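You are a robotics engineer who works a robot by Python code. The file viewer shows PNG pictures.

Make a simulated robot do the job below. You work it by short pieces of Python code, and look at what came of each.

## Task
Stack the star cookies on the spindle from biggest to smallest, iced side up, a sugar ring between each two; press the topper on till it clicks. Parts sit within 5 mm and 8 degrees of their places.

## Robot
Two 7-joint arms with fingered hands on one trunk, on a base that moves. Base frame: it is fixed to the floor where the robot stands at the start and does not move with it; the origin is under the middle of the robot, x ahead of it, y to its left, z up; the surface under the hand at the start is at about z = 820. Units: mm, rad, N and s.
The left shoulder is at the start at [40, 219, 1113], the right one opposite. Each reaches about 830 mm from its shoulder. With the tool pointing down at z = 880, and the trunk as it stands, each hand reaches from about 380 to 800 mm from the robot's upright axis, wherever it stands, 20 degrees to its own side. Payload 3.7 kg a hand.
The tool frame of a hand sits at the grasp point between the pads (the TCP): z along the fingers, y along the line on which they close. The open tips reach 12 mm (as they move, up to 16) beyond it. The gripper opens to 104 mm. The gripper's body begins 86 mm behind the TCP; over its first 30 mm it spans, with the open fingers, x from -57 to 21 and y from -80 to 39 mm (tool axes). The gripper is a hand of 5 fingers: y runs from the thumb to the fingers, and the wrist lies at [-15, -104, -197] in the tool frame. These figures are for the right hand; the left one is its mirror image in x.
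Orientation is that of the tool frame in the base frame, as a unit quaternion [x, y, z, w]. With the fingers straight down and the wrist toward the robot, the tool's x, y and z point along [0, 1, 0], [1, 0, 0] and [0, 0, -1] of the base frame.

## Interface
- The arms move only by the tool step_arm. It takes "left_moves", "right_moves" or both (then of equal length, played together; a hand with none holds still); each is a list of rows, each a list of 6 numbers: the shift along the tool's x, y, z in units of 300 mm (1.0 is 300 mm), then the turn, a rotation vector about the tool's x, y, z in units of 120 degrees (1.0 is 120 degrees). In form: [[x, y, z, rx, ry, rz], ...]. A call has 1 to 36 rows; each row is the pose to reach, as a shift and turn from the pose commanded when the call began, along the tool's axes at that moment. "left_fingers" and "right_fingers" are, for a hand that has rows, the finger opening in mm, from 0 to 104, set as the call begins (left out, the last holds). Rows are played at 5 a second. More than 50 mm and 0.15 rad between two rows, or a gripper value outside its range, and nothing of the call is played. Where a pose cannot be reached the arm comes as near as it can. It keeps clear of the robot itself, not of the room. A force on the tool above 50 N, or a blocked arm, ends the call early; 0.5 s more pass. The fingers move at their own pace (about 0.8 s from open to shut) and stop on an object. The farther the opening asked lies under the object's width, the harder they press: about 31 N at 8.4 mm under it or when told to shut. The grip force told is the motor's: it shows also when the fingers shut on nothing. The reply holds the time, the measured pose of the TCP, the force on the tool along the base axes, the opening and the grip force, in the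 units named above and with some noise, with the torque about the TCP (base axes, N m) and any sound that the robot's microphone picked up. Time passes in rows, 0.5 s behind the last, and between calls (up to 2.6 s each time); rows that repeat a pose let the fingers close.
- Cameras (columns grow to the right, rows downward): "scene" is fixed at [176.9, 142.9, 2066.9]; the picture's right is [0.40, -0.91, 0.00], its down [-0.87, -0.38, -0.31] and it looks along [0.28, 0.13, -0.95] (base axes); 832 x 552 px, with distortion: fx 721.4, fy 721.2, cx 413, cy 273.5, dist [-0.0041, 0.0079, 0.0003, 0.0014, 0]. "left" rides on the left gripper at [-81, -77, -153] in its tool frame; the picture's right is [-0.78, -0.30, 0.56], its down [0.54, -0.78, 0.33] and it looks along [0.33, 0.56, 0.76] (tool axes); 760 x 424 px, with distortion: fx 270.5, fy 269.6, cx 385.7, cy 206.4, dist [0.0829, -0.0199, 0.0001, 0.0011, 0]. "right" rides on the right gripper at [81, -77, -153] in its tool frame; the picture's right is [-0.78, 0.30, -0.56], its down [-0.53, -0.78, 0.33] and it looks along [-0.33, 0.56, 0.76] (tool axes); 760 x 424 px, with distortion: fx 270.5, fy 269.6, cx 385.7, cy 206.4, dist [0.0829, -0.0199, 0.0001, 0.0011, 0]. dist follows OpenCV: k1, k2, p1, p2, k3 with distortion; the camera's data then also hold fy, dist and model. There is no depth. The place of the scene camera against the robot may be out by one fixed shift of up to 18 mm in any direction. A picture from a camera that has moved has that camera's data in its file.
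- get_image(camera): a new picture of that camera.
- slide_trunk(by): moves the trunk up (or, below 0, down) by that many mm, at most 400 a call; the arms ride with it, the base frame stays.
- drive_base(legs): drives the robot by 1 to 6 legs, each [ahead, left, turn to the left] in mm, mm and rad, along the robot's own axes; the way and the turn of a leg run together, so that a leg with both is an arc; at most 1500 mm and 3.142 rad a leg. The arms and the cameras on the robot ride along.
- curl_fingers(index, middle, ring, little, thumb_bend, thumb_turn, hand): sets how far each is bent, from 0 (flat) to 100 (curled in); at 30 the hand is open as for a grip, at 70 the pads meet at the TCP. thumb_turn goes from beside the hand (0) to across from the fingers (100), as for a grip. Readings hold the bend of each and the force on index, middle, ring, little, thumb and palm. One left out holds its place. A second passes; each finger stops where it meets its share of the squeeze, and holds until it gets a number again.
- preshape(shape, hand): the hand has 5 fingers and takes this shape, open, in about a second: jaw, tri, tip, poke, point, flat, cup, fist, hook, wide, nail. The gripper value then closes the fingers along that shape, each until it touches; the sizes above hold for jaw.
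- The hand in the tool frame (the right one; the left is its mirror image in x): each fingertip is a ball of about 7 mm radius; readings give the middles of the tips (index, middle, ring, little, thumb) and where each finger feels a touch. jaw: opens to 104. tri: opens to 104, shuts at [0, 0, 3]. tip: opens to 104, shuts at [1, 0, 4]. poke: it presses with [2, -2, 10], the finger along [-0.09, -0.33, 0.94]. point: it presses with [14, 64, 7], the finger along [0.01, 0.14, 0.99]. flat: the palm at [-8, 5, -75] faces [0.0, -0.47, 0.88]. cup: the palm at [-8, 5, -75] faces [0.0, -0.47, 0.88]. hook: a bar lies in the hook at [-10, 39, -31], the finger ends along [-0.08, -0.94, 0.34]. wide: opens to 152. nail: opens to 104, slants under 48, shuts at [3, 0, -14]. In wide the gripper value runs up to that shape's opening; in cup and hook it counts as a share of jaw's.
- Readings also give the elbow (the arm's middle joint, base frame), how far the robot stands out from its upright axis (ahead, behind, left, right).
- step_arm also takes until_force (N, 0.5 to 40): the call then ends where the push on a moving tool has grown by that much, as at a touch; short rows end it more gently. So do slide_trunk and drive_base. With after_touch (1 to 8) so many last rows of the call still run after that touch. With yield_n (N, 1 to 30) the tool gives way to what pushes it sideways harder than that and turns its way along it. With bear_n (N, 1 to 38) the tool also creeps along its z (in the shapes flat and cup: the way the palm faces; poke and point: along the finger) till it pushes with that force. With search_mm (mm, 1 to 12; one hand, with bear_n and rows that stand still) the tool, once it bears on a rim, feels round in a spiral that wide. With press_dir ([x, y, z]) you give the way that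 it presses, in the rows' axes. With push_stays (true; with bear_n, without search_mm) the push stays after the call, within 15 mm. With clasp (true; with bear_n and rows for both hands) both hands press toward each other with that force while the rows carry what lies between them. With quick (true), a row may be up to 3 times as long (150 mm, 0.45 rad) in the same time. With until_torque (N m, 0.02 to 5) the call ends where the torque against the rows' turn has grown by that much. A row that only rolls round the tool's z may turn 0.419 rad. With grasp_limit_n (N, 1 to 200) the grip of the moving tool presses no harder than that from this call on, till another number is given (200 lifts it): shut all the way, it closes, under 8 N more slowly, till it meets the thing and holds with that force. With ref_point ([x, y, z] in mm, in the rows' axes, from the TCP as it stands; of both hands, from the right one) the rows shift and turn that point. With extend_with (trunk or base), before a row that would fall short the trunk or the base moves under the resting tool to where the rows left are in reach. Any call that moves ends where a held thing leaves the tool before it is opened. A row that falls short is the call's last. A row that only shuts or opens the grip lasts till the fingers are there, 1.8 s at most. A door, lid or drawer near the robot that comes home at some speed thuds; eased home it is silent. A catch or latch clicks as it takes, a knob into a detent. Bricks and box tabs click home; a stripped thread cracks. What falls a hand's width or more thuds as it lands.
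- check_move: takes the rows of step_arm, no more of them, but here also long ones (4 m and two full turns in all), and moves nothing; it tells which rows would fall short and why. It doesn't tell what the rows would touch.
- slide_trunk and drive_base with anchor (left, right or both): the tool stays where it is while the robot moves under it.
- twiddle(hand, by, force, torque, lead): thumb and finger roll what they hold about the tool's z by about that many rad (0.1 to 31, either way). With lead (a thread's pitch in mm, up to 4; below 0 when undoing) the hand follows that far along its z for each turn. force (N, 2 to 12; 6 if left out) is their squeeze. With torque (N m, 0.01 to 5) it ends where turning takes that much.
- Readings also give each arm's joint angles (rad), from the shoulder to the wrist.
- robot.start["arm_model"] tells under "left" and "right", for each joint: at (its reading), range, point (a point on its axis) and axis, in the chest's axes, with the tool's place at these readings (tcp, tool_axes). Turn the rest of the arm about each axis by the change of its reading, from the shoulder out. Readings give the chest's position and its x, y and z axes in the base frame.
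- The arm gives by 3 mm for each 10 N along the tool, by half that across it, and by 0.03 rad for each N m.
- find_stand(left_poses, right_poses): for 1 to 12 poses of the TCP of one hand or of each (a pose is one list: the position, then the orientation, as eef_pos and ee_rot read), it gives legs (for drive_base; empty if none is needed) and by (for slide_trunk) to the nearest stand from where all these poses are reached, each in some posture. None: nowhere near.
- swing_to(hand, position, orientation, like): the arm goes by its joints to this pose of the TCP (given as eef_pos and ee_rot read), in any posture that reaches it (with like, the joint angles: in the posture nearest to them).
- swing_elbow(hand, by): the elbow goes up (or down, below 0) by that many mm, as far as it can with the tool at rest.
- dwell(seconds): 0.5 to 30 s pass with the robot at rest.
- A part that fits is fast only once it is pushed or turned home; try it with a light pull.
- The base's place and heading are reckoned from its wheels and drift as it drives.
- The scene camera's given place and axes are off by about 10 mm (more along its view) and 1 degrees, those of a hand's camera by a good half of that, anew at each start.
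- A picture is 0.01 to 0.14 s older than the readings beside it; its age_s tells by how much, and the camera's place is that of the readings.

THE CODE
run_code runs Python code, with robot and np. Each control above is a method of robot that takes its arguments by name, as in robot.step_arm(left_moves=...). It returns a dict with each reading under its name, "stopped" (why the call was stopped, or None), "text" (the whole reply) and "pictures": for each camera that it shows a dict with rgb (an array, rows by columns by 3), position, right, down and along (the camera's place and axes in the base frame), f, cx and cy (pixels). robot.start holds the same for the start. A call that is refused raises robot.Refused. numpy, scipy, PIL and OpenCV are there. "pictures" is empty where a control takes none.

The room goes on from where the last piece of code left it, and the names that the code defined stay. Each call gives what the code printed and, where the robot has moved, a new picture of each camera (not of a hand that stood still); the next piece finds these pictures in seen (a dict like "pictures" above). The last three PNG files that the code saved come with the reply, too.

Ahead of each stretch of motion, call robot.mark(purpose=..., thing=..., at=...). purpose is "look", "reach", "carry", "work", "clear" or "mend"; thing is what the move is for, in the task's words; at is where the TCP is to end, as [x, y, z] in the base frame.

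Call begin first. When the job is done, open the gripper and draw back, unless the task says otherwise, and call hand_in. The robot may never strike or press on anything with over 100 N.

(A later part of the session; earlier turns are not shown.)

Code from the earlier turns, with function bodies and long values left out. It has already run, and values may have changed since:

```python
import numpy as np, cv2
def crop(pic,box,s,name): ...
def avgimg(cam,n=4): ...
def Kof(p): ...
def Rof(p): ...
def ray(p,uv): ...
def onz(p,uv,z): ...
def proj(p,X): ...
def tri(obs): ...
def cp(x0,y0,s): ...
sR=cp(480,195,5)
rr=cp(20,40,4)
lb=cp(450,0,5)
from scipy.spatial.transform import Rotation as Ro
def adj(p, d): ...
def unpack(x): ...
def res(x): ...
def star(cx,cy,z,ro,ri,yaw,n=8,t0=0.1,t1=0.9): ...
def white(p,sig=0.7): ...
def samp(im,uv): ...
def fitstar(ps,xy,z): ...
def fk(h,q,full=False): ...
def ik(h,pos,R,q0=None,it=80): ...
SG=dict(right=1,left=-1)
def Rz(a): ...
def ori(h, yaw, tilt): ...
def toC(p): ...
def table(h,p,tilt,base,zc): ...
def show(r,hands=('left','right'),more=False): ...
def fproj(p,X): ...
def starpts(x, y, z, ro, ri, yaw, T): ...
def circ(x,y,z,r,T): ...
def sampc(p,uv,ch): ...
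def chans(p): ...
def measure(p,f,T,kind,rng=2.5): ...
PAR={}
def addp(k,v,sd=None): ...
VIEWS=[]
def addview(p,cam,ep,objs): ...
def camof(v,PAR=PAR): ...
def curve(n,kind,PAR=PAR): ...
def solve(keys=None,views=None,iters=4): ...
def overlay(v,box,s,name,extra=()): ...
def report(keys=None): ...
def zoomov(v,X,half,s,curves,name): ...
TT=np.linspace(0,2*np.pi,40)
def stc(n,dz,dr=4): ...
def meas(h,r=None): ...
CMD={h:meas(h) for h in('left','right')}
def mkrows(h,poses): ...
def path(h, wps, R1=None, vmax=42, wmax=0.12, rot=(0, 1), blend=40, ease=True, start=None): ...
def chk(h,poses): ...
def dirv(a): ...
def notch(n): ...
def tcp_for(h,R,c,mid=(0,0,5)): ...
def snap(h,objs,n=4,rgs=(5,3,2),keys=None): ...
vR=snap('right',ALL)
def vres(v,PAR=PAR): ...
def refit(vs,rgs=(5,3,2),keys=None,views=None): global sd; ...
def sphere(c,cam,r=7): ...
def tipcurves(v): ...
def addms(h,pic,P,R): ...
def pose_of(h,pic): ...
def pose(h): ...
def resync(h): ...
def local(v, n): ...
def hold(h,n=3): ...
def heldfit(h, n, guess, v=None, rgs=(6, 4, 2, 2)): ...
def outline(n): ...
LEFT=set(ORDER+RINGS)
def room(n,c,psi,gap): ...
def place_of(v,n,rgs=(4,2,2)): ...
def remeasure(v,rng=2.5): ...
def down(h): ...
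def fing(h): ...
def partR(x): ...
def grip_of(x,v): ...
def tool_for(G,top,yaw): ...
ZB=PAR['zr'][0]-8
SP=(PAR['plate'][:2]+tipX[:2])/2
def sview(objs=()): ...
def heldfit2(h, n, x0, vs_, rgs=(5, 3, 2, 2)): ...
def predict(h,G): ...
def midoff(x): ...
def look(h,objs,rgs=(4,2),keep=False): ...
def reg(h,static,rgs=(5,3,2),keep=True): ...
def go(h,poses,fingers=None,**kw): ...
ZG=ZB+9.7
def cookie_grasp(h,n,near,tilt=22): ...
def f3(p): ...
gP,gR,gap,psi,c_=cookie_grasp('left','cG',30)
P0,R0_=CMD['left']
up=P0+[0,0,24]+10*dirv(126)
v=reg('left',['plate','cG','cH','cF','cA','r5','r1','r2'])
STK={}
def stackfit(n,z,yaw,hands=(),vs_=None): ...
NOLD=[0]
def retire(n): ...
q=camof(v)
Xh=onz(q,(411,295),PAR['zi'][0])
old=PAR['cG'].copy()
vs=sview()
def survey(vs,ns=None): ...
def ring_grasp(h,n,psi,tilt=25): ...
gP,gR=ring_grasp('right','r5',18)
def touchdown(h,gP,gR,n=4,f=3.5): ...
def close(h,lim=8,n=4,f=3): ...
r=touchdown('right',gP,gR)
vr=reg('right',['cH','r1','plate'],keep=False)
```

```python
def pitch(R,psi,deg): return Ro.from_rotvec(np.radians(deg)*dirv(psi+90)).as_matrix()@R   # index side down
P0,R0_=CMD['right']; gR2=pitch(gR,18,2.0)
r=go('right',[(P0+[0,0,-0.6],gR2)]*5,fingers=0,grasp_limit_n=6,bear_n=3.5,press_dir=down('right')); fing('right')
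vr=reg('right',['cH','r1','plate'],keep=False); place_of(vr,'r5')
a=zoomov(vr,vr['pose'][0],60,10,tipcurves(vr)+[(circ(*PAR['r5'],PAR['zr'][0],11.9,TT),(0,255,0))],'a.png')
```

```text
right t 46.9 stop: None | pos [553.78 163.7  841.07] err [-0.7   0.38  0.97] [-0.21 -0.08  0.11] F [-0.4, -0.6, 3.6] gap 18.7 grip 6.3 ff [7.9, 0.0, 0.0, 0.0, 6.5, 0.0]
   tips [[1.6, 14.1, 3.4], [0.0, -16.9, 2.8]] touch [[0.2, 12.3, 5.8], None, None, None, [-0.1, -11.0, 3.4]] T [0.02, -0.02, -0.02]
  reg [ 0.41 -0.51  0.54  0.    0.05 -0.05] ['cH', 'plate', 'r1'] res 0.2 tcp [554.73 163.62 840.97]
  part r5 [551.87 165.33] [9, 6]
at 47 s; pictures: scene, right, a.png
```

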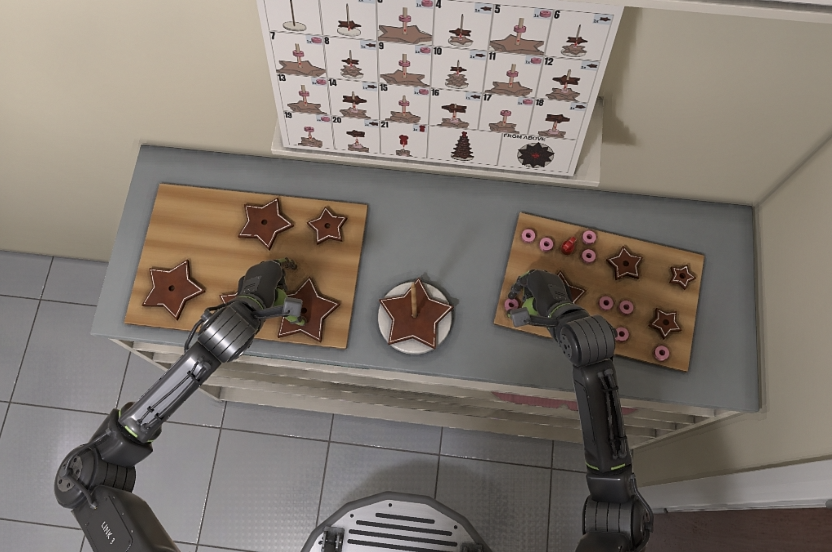

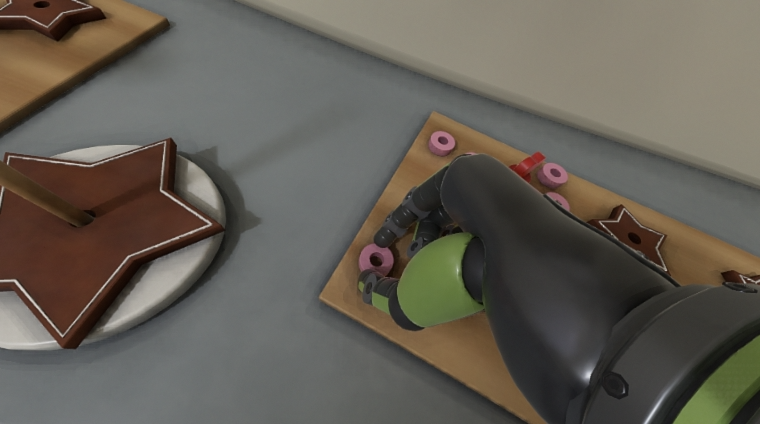

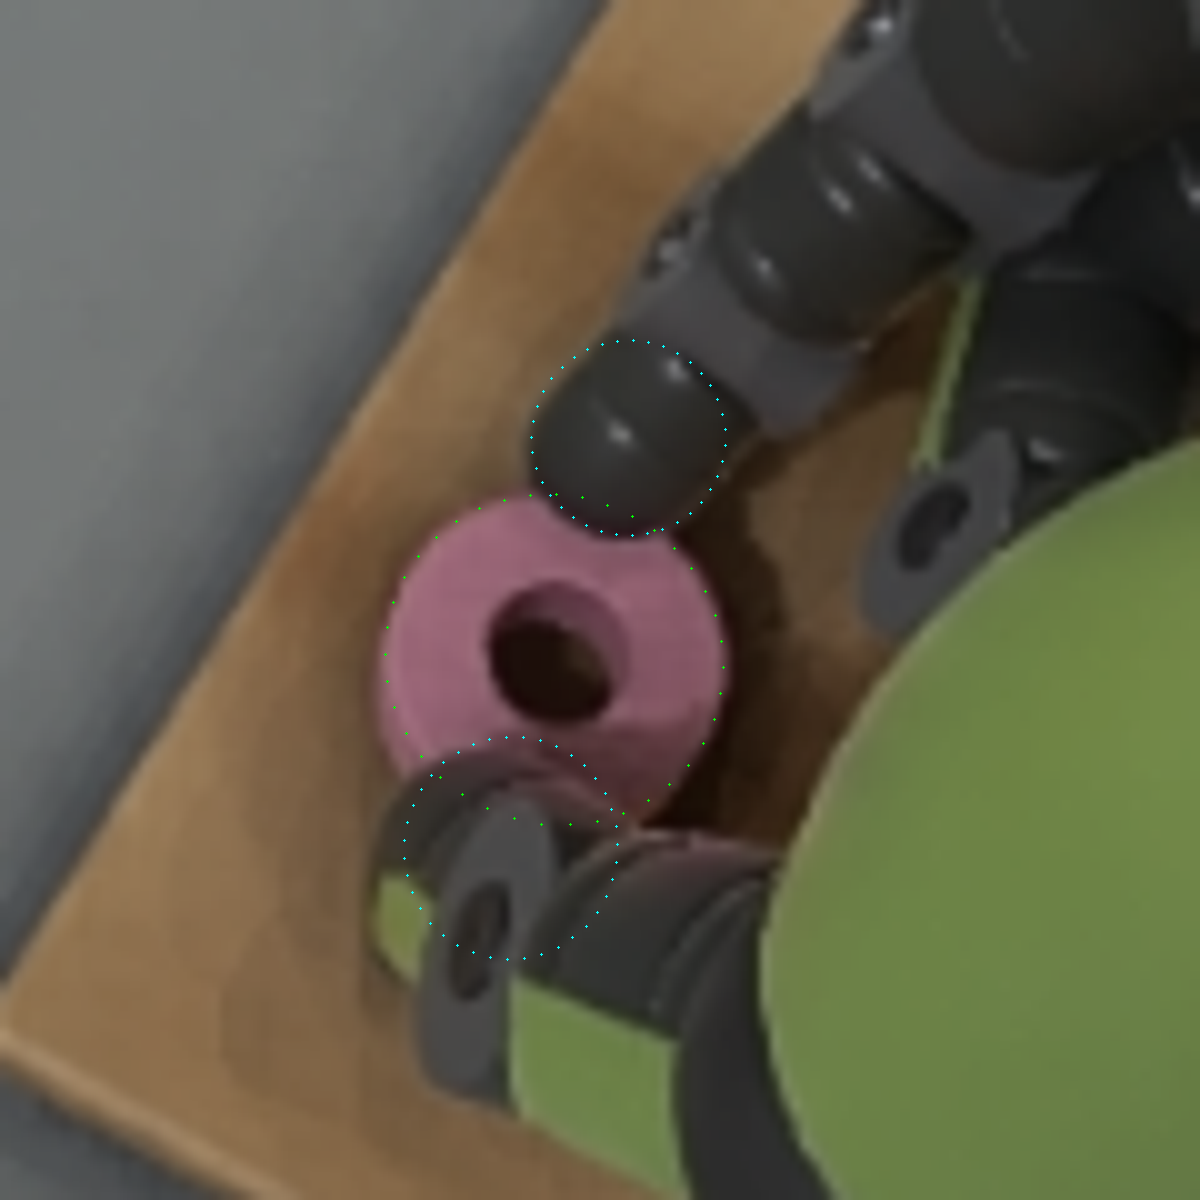

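```python
robot.mark(purpose='carry',thing='sugar ring',at=f3([*SP,857]))
P0,R0_=CMD['right']; xr=np.r_[PAR['r5'],PAR['zr'][0],0,0,0]; G=grip_of(xr,vr)
r=go('right',[(P0+[0,0,z],R0_) for z in (3,8,16,24)]); fing('right')
vr=reg('right',['cH','r1','plate'],keep=False)
xb=heldfit2('right','r5',predict('right',G),[vr]); print(xb[:3]-vr['pose'][0])
a=zoomov(vr,vr['pose'][0],50,12,tipcurves(vr)+vr['held'],'a.png')
```

```text
right t 48.2 stop: None | pos [554.42 163.06 863.86] err [-0.31 -0.56 -1.12] [0.04 0.21 0.07] F [-0.7, -0.1, -0.3] gap 14.4 grip 3.5 ff [1.8, 0.0, 0.0, 0.0, 2.0, 0.1]
   tips [[0.6, 10.7, 4.1], [-0.3, -13.8, 2.1]] touch [[-0.4, 5.7, 4.8], None, None, None, [-4.1, -14.5, 9.9]] T [-0.03, 0.01, 0.0]
  reg [-0.31 -0.05  0.91 -0.05  0.03 -0.05] ['cH', 'plate', 'r1'] res 0.18 tcp [554.69 163.3  863.03]
  held r5 ['r'] [547.43 163.4  857.28  27.21 -32.04 -11.59] n [19, 9] res 0.41 off spindle [  85.13 -147.05]
[-7.26  0.1  -5.75]
at 48 s; pictures: scene, right, a.png
```

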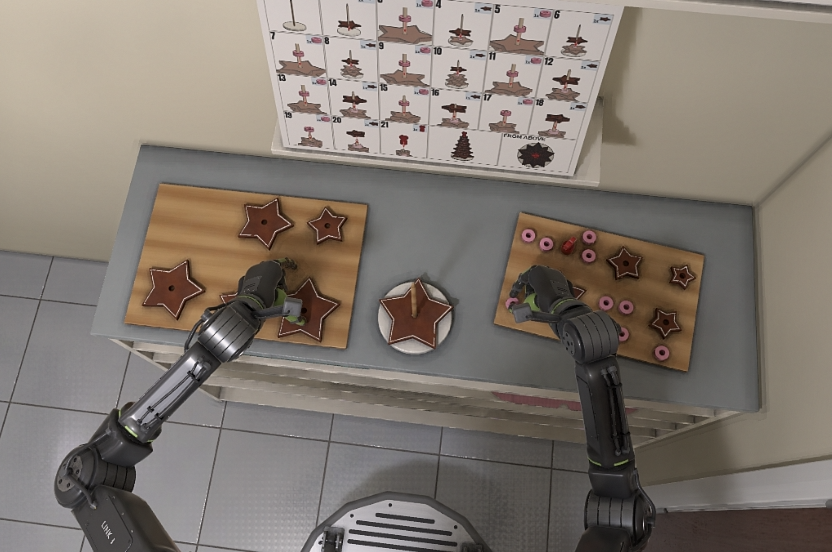

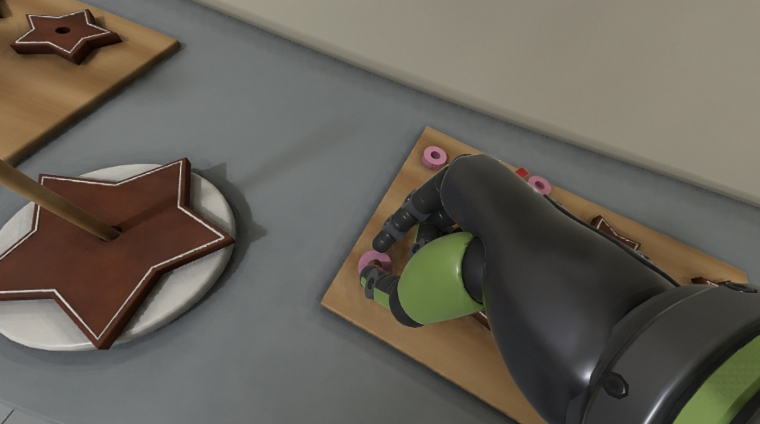

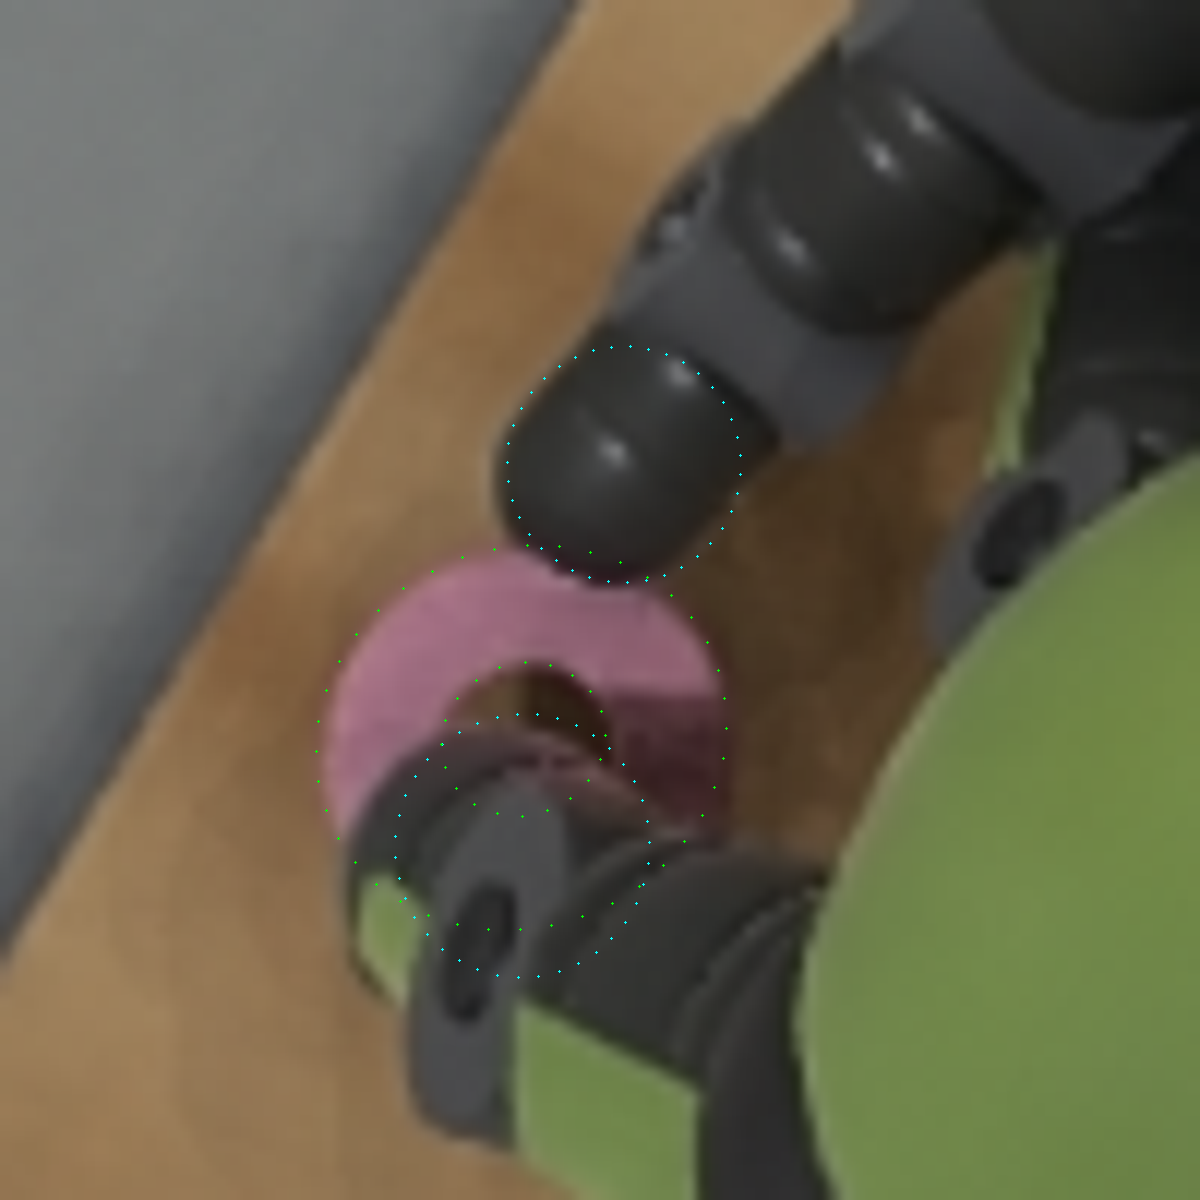

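```python
P0,R0_=CMD['right']
robot.mark(purpose='mend',thing='sugar ring',at=f3(P0-[0,0,17]))
r=go('right',[(P0-[0,0,z],R0_) for z in (6,12,15,17)]); fing('right')
r=robot.preshape(shape='nail',hand='right'); last=r; resync('right'); show(r,['right'],True)
vr=reg('right',['cH','r1','plate'],keep=False)
a=zoomov(vr,vr['pose'][0],110,6,tipcurves(vr),'a.png')
```

```text
right t 49.3 stop: None | pos [554.63 164.21 846.49] err [-0.07  0.9   0.46] [ 0.03 -0.04 -0.05] F [0.7, -0.1, 0.8] gap 14.6 grip 2.4 ff [1.9, 0.0, 0.1, 0.1, 1.9, 0.0]
   tips [[1.7, 12.0, 3.5], [-0.6, -12.5, 1.1]] touch [[-0.1, 6.0, 5.6], None, None, None, [-4.5, -13.8, 10.4]] T [-0.02, 0.0, 0.03]
t 50.2 stopped None
right [555.  161.8 846.1] F [-1.   0.1  0.4] T [0.02, -0.02, -0.02] gap 99.3 grip 0.1 ff [0.0, 0.0, 0.0, 0.0, 0.0, 0.0]
   tips [[0.7, 55.3, 2.7], [-8.3, -4.2, -48.1], [-25.0, -5.5, -57.0], [-35.8, -7.5, -63.2], [0.5, -57.9, 2.2]] bend [32.0, 93.0, 96.0, 98.0, 31.0, 97.0] 
   q [0.627, 0.401, -0.3, 1.642, 0.702, -1.398, 0.534] elbow [279.6, -112.5, 885.4] rot [0.577, 0.788, 0.11, -0.185]
  reg [ 0.71  0.48 -0.43 -0.03 -0.01 -0.05] ['cH', 'plate', 'r1'] res 0.25 tcp [554.55 163.08 846.26]
at 50 s; pictures: scene, right, a.png
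```

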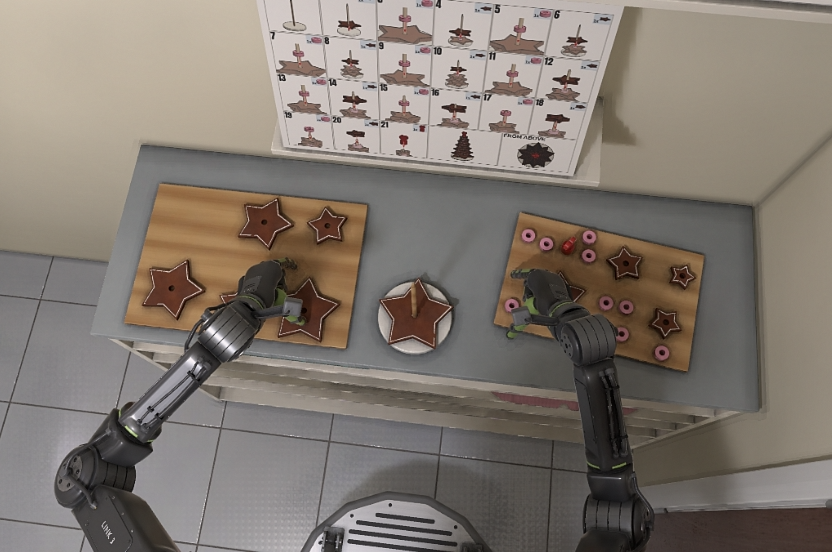

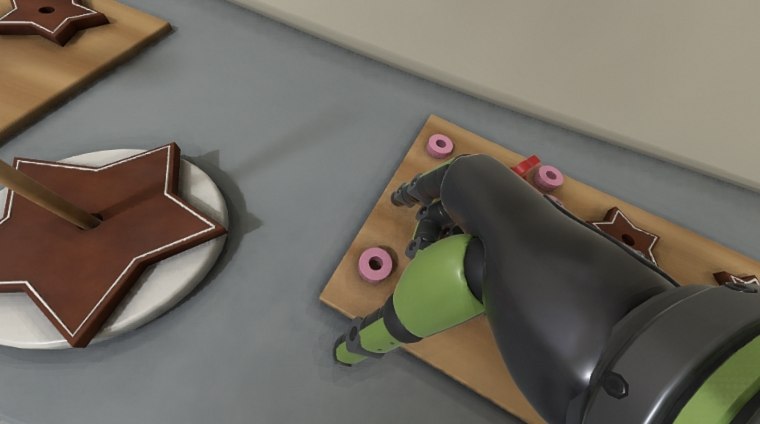

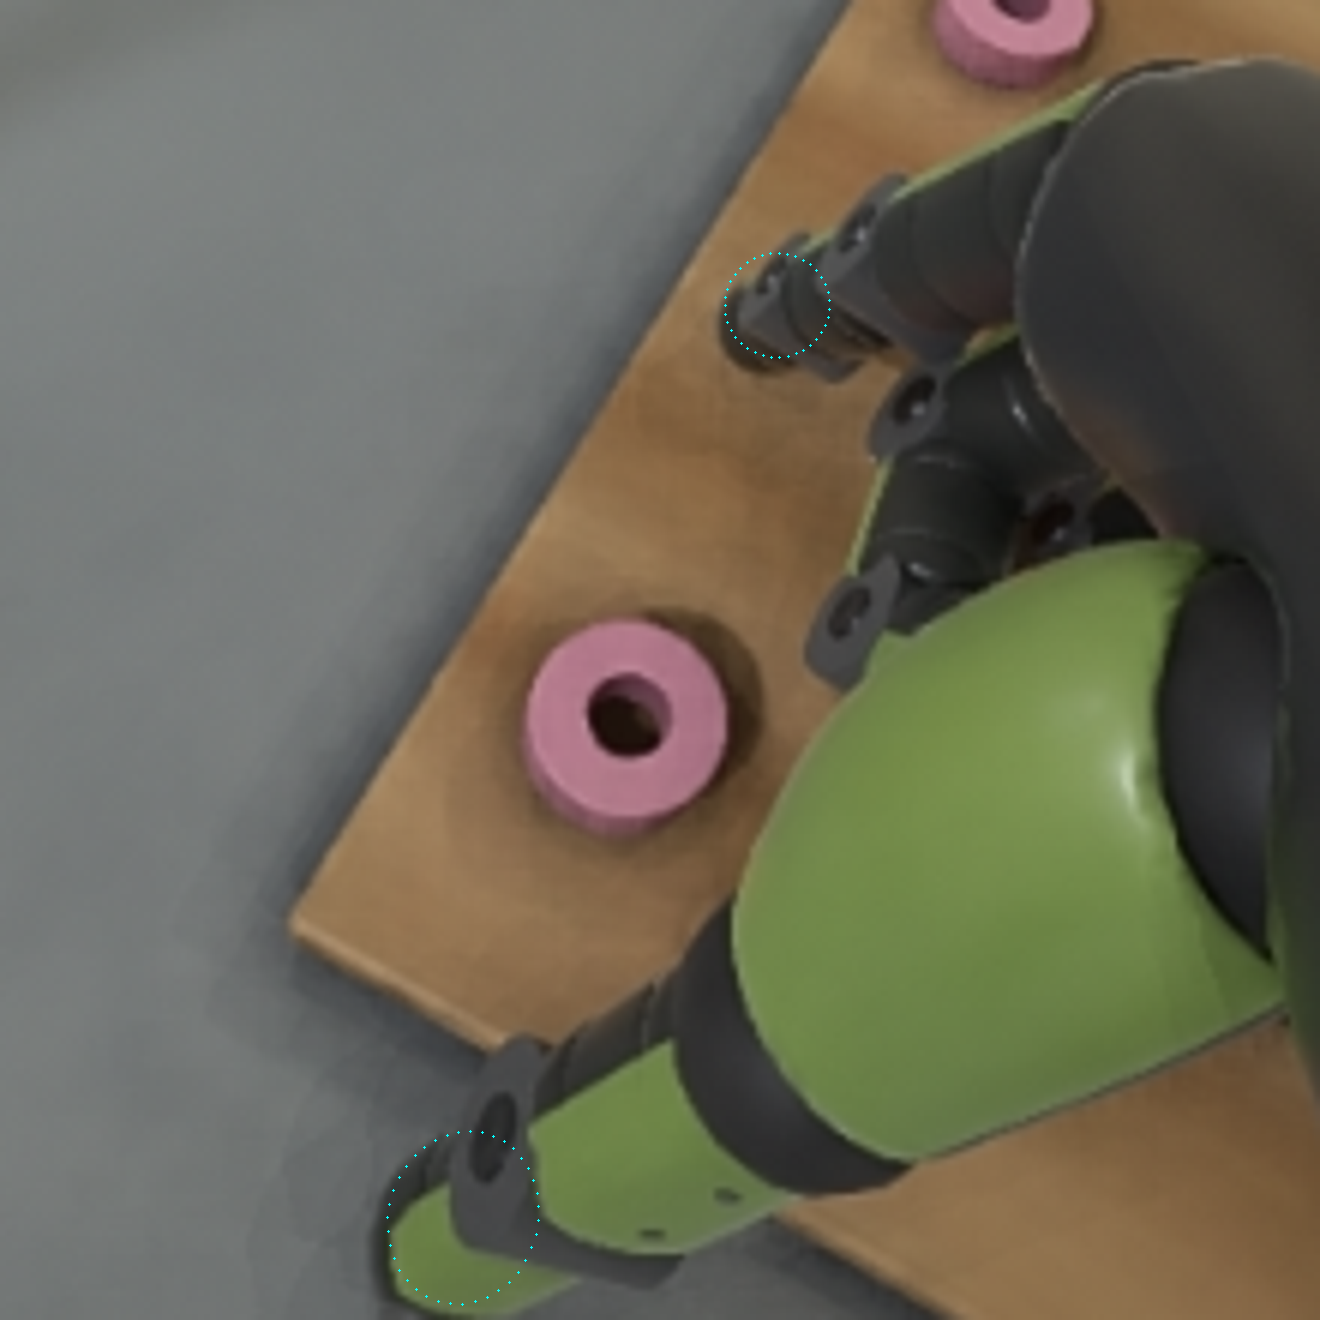

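```python
retire('r5'); place_of(vr,'r5',(6,3,2))
for i,w in enumerate(VIEWS): print(i,w['cam'],w['k'],w['p']['position'])
wl=[w for w in VIEWS if w['cam']=='l' and 1150<w['p']['position'][2]<1240][-1]
crop(wl['p'],(550,170,710,310),9,'a.png'); crop(vR['p'],(370,170,480,280),10,'b.png')
```

```text
part r5 [550.86 163.96] [16, 8]
0 s v0 [ 176.9  142.9 2066.9]
1 l v1 [ 369.8  227.6 1256.3]
2 r v2 [ 511.2  -38.2 1225.5]
3 s v3 [ 176.9  143.  2066.9]
4 l v4 [ 237.9  468.1 1257.4]
5 r v5 [ 454.7  258.8 1224.7]
6 l v6 [ 388.7  708.9 1071.5]
7 r v7 [ 476.2  148.3 1074.5]
8 l v8 [ 384.5  713.2 1019.5]
9 l v9 [ 464.6  684.4 1030.4]
10 s v10 [ 176.9  143.  2066.9]
11 l v11 [ 395.6  274.7 1213.1]
12 l vv2 [ 360.2  454.8 1026.1]
13 r vv5 [ 476.9  147.7 1020.1]
at 50 s; pictures: a.png, b.png
```

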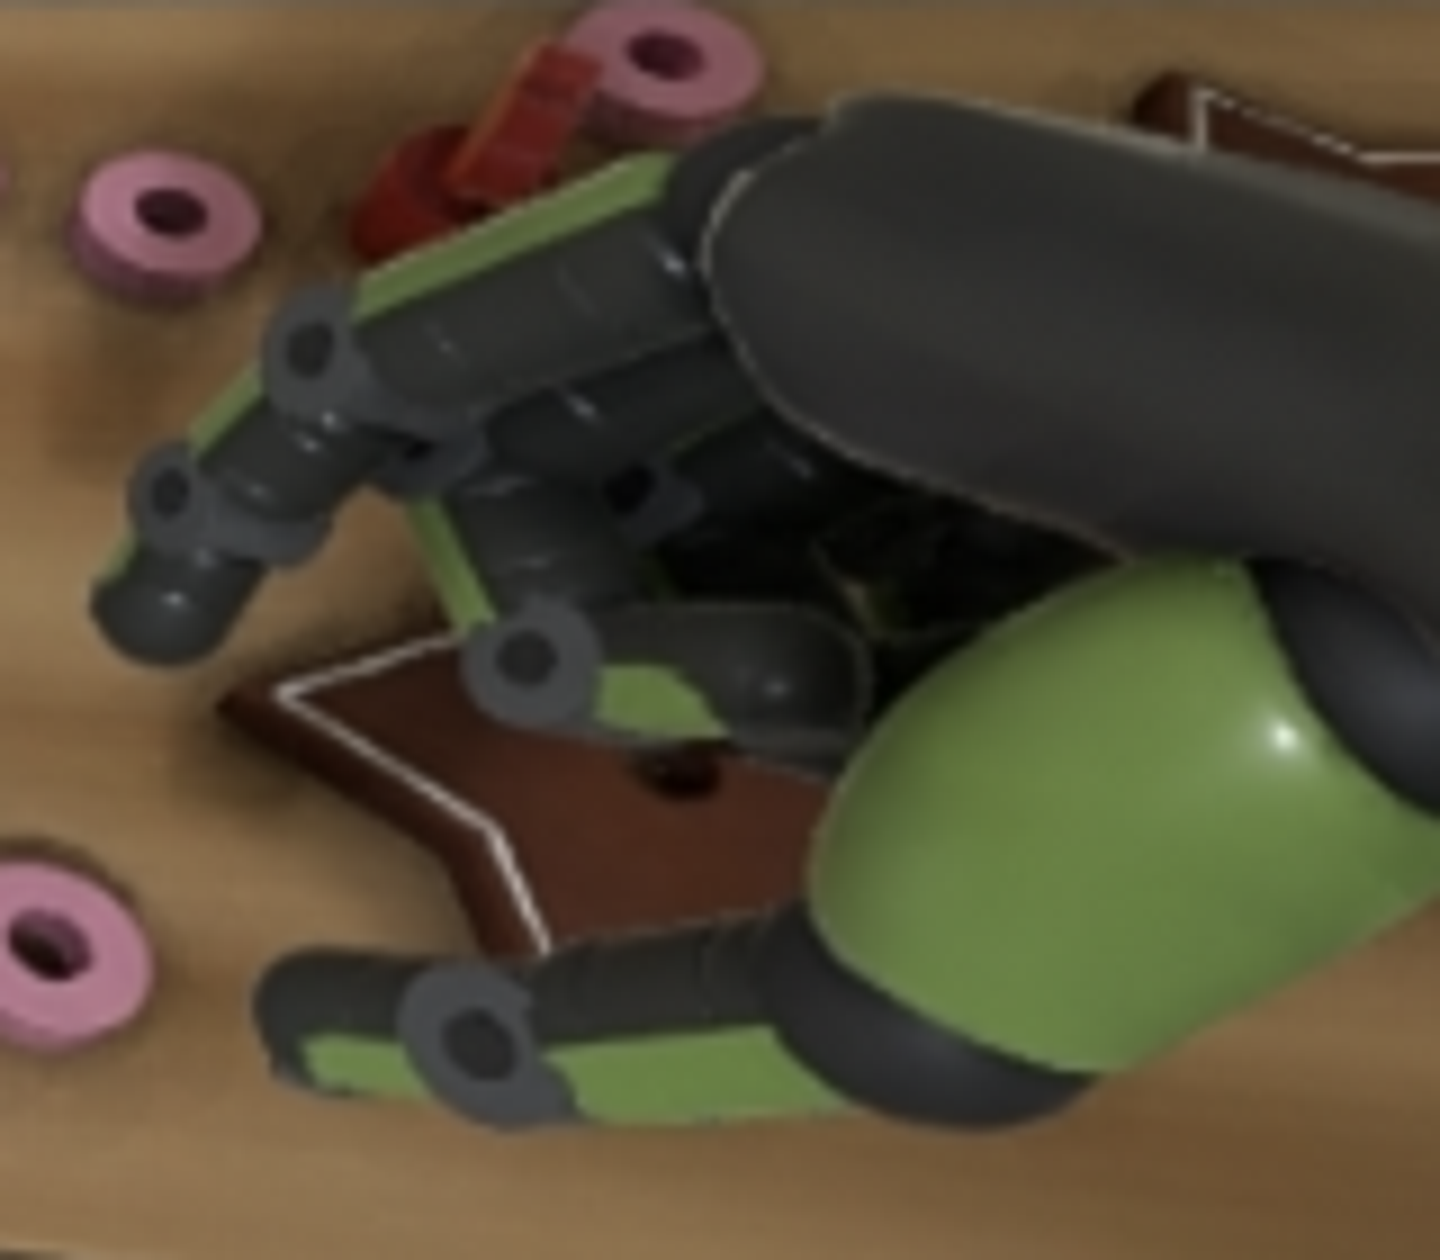

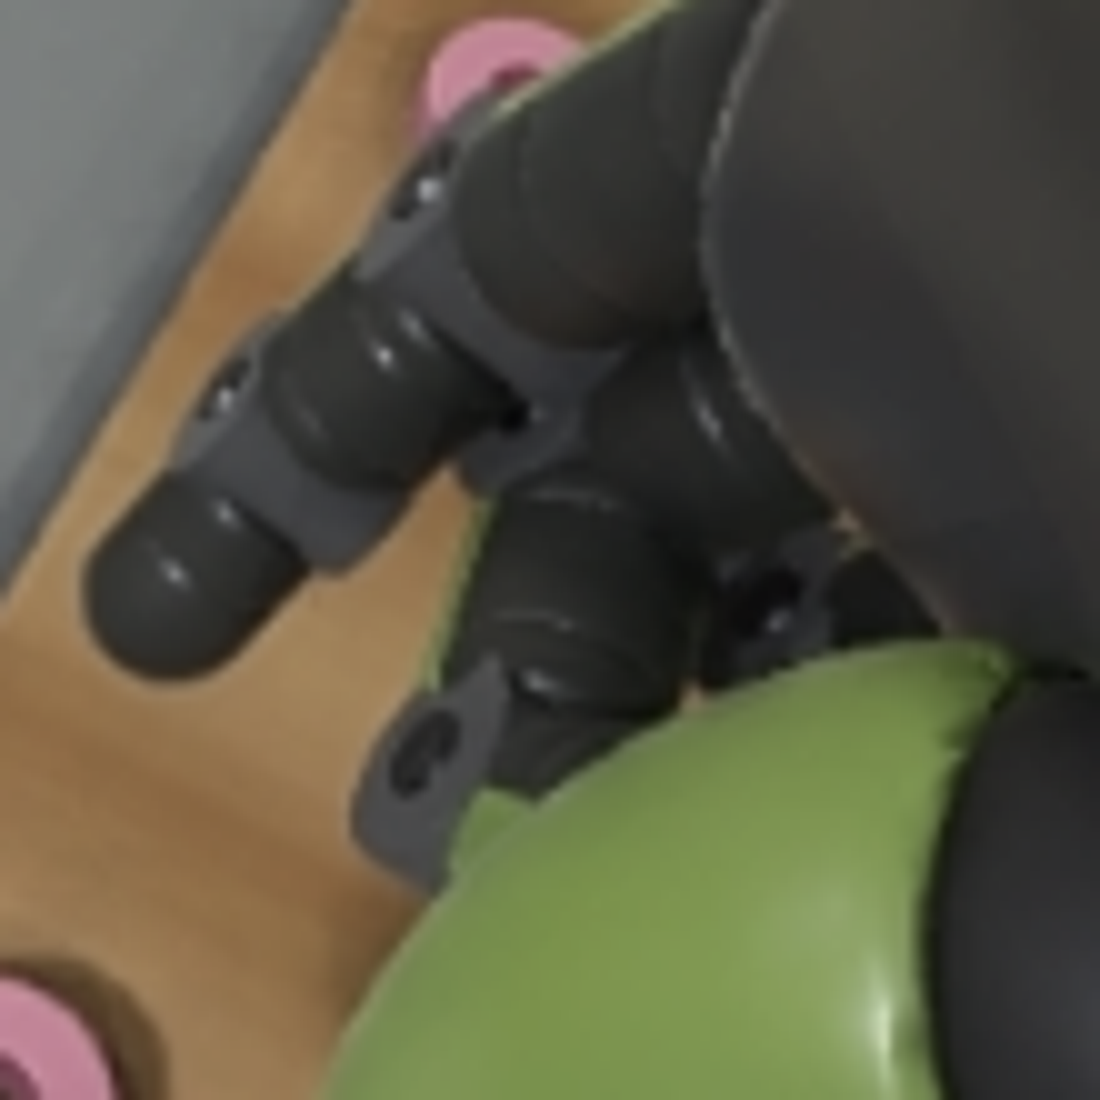

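```python
ca=cp(550,170,9); cb=cp(370,170,10); P_,R_=pose_of('right',adj(vR['p'],PAR[vR['k']]))
for nm,a,b in [('midDIP',ca(527,658),cb(425,754)),('midPIP',ca(420,445),cb(503,410)),('ringPIP',ca(630,490),cb(765,607)),('idxPIP',ca(308,345),cb(425,180)),('idxDIP',ca(170,492),cb(225,388)),('idxtip',ca(160,595),cb(175,590))]:
    X_,e=tri([(camof(wl),a),(camof(vR),b)]); print(nm,R_.T@(X_-P_),e)
```

```text
midDIP [ -1.51   1.12 -30.63] [array([-0. ,  0.1]), array([ 0.1, -0.2])]
midPIP [  0.11  26.36 -31.24] [array([-0.1,  0.4]), array([ 0.4, -0.5])]
ringPIP [-20.87  22.23 -35.16] [array([-0.1,  0.2]), array([ 0.2, -0.3])]
idxPIP [ 12.01  36.5  -33.15] [array([-0.1,  0.3]), array([ 0.3, -0.3])]
idxDIP [ 9.   30.74 -9.26] [array([-0. ,  0.1]), array([ 0.1, -0.1])]
idxtip [ 0.65 23.52  3.99] [array([-0.1,  0.9]), array([ 0.7, -1.2])]
at 50 s; pictures: none, as the robot has not moved
```

```python
gR=ori('right',18,24); gP=tcp_for('right',gR,np.r_[PAR['r5'],0],(1,-0.8,-3)); gP[2]=846
r=go('right',[(gP,gR)]*4,fingers=36); show(r,['right'],True)
vr=reg('right',['cH','r1','plate'],keep=False); place_of(vr,'r5')
a=zoomov(vr,vr['pose'][0],60,10,tipcurves(vr)+[(circ(*PAR['r5'],PAR['zr'][0],11.9,TT),(0,255,0))],'a.png')
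```

```text
right t 51.5 stop: None | pos [551.45 164.74 845.05] err [-0.07  0.24 -0.95] [0.38 0.09 0.14] F [-0.6, -0.3, 0.2] gap 39.6 grip 3.3 ff [0.1, 0.0, 0.0, 0.1, 0.0, 0.1]
t 51.5 stopped None
right [550.9 163.5 846.1] F [-0.6 -0.3  0.2] T [0.0, 0.01, 0.0] gap 39.6 grip 3.3 ff [0.1, 0.0, 0.0, 0.1, 0.0, 0.1]
   tips [[1.8, 25.5, -14.4], [-8.3, -4.2, -48.1], [-24.8, -7.3, -55.7], [-35.2, -7.9, -62.2], [1.7, -27.9, -14.4]] bend [67.0, 93.0, 95.0, 96.0, 42.0, 100.0] 
   q [0.597, 0.403, -0.3, 1.682, 0.679, -1.368, 0.539] elbow [271.3, -119.8, 879.0] rot [0.574, 0.791, 0.124, -0.171]
  reg [-0.01 -0.42 -0.81  0.04 -0.04 -0.04] ['cH', 'plate', 'r1'] res 0.22 tcp [551.32 165.03 845.97]
  part r5 [550.9  163.87] [15, 8]
at 52 s; pictures: scene, right, a.png
```

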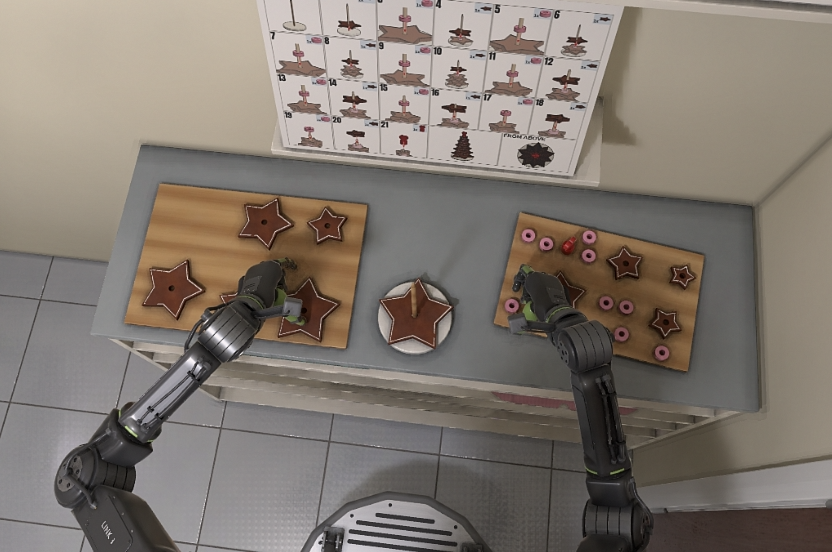

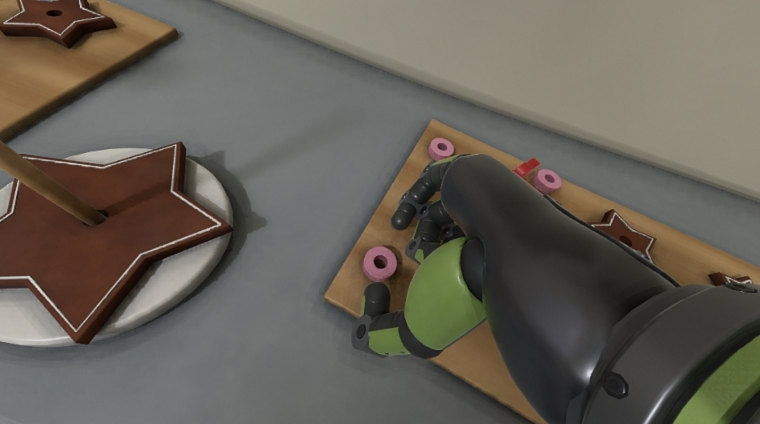

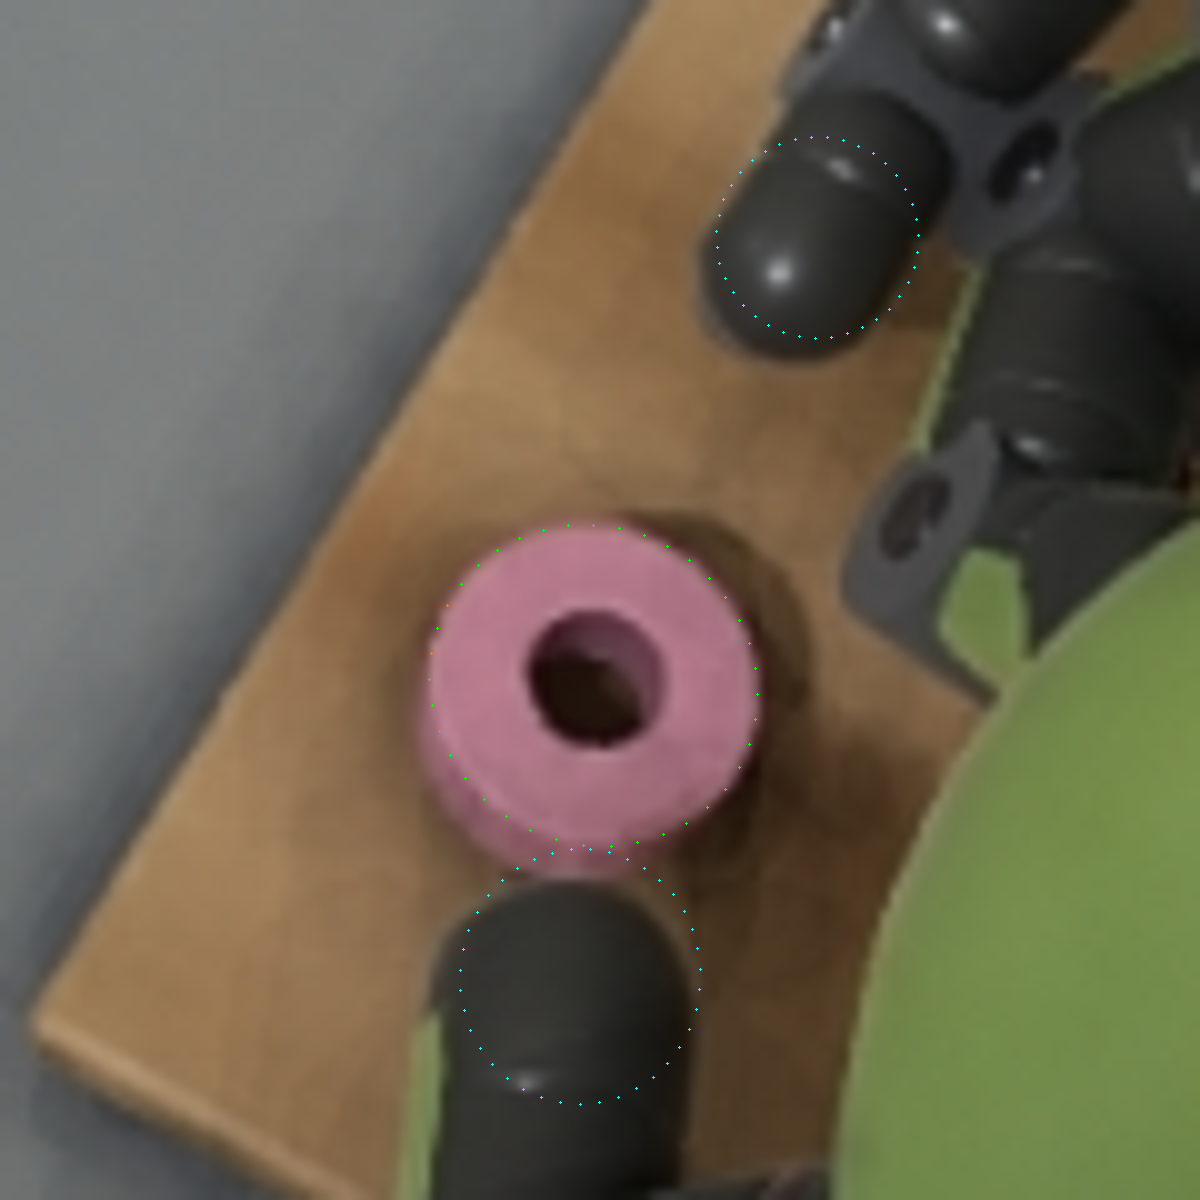

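```python
# topper's place
Xt,e=tri([(camof(VIEWS[2]),rr(540,365)),(camof(VIEWS[1]),lb(375,478))]); print('topper',Xt,e)
Xt2,e=tri([(camof(VIEWS[2]),rr(555,285)),(camof(VIEWS[1]),lb(355,412))]); print('heart',Xt2,e)
PAR_top=onz(camof(VIEWS[0]),sR(435,268),ZB+8); print(PAR_top)
def outline(n):
    if n=='top': return circ(*PAR_top[:2],0,14,np.arange(0,6.28,.1))[:,:2]
    a=PAR[n]
    if n[0]=='c': return starpts(a[0],a[1],0,a[3]+4.5,a[4]+3,np.radians(a[2]),np.arange(0,10,.02))[:,:2]
    return circ(a[0],a[1],0,12,np.arange(0,6.28,.1))[:,:2]
LEFT.add('top')
def boxd(pts_,x0,x1,y0,y1):
    dx=np.maximum(x0-pts_[:,0],pts_[:,0]-x1); dy=np.maximum(y0-pts_[:,1],pts_[:,1]-y1)
    return np.where((dx<0)&(dy<0),np.maximum(dx,dy),np.hypot(np.maximum(dx,0),np.maximum(dy,0))).min()
def ringroom(h,n,psi,left=None,tilt=24):
    c_=PAR[n][:2]; ey=dirv(psi)[:2]; el=dirv(psi-90*SG[h])[:2]; best=(99,'')
    for m in (left or LEFT):
        if m==n: continue
        o=outline(m)-c_; p=np.stack([o@el,o@ey],1)
        bx={'idx':(-7,7,12,38),'thb':(-8,9,-44,-12)}
        if tilt>19: bx['kn']=(27,62,-10,30)
        if m=='top': bx['hand']=(-8,75,-55,45)
        for k,b in bx.items(): best=min(best,(boxd(p,*b),m+'/'+k))
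    return best
def margin(h,P,R):
    ch=np.array(last['chest position']); CA=np.array(last['chest axes']).T
    q,e,mg,el=ik(h,CA.T@(P-ch),CA.T@R,last[h+'_joint angles'],it=40); return mg if e<2 else -1
def scan(h,n,left=None,tilt=24,rng=range(-75,91,15)):
    print(n,' | '.join('%d: %.0f %s m%.2f'%(psi,*ringroom(h,n,psi,left,tilt),margin(h,np.r_[PAR[n][:2],ZB],ori(h,psi,tilt))) for psi in rng))
for n in ('r5','r8','r6','r7','r9'): scan('right',n,rng=range(-60,76,15))
```

```text
topper [692.39 112.27 835.16] [array([ 0.2, -1.5]), array([1. , 0.5])]
heart [700.28 112.26 863.33] [array([-0.2,  1.3]), array([-0.8, -0.5])]
[690.64 113.88 835.25]
r5 -60: 16 cA/idx m0.18 | -45: 12 cA/kn m0.26 | -30: 1 cA/kn m0.37 | -15: -10 cA/kn m0.52 | 0: -10 cA/kn m0.65 | 15: -9 cA/kn m0.74 | 30: -12 cA/kn m0.78 | 45: -12 cA/kn m0.74 | 60: -9 cA/kn m0.65 | 75: -2 cA/kn m0.52
r8 -60: 14 cC/idx m0.29 | -45: 8 r9/kn m0.40 | -30: -4 r9/kn m0.57 | -15: -2 r9/kn m0.70 | 0: -1 r9/kn m0.81 | 15: -8 cC/kn m0.81 | 30: -11 cC/kn m0.74 | 45: -9 cC/kn m0.62 | 60: -10 r7/kn m0.47 | 75: -17 r7/kn m0.31
r6 -60: -16 r8/kn m0.34 | -45: -13 r8/kn m0.45 | -30: -10 r7/kn m0.59 | -15: -16 r7/kn m0.72 | 0: -17 r7/kn m0.80 | 15: -16 r7/kn m0.81 | 30: -10 r7/kn m0.75 | 45: -3 r7/kn m0.63 | 60: -9 cB/kn m0.45 | 75: -13 cB/kn m-1.00
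r7 -60: -8 r6/thb m0.37 | -45: -6 cC/kn m0.48 | -30: -15 cC/kn m0.63 | -15: -13 cC/kn m0.76 | 0: -12 cC/kn m0.82 | 15: -10 cC/kn m0.81 | 30: -3 cC/kn m0.73 | 45: 9 r8/thb m0.59 | 60: -2 cB/kn m0.10 | 75: -6 cB/kn m-1.00
r9 -60: 17 cC/idx m0.33 | -45: 14 cC/idx m0.49 | -30: 9 cC/idx m0.66 | -15: 2 cC/idx m0.75 | 0: -6 cC/idx m0.85 | 15: -7 cC/idx m0.82 | 30: -1 cC/idx m0.71 | 45: -6 cC/kn m0.56 | 60: -15 cC/kn m0.39 | 75: -17 cC/kn m0.10
at 52 s; pictures: none, as the robot has not moved
```

```python
MIDN=np.array([2,-1.5,-14.4])
def ring_grasp(h,n,psi,tilt=24):
    R=ori(h,psi,tilt); return tcp_for(h,R,np.r_[PAR[n][:2],839.3],MIDN*[SG[h],1,1]),R
gP,gR=ring_grasp('right','r5',-45); print(gP)
r=go('right',path('right',[gP+[0,0,18],gP+[0,0,10]],gR,rot=(0,.8),wmax=0.14)); show(r,['right'],True)
vr=reg('right',['cH','r1','plate','cA','r2','r6','r8','r7','r9','cC','cB','r3','r4']); place_of(vr,'r5')
a=zoomov(vr,vr['pose'][0],70,9,tipcurves(vr)+[(circ(*PAR['r5'],PAR['zr'][0],11.9,TT),(0,255,0))],'a.png')
```

```text
[554.81 165.65 825.33]
right t 54.8 stop: None | pos [554.21 165.72 835.2 ] err [-0.6   0.07 -0.13] [-0.04 -0.1  -0.01] F [-1.1, -0.4, 0.8] gap 36.4 grip 0.1 ff [0.0, 0.0, 0.0, 0.0, 0.0, 0.0]
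t 54.8 stopped None
right [555.6 165.3 835.9] F [-1.1 -0.4  0.8] T [0.04, -0.01, -0.01] gap 36.4 grip 0.1 ff [0.0, 0.0, 0.0, 0.0, 0.0, 0.0]
   tips [[1.8, 25.5, -14.4], [-8.5, -4.0, -47.1], [-24.9, -7.1, -54.7], [-35.2, -7.9, -62.2], [2.3, -26.1, -15.2]] bend [68.0, 93.0, 95.0, 96.0, 46.0, 100.0] 
   q [0.621, 0.161, -0.539, 1.712, -0.232, -1.801, 1.614] elbow [264.6, -38.4, 866.8] rot [0.904, 0.374, 0.192, -0.079]
  reg [ 0.81 -0.4  -0.5   0.05 -0.02 -0.  ] ['cA', 'cB', 'cC', 'r1', 'r2', 'r3', 'r4', 'r6', 'r7', 'r8', 'r9'] res 0.16 tcp [554.13 165.08 836.03]
  part r5 [551.01 164.07] [7, 4]
at 55 s; pictures: scene, right, a.png
```

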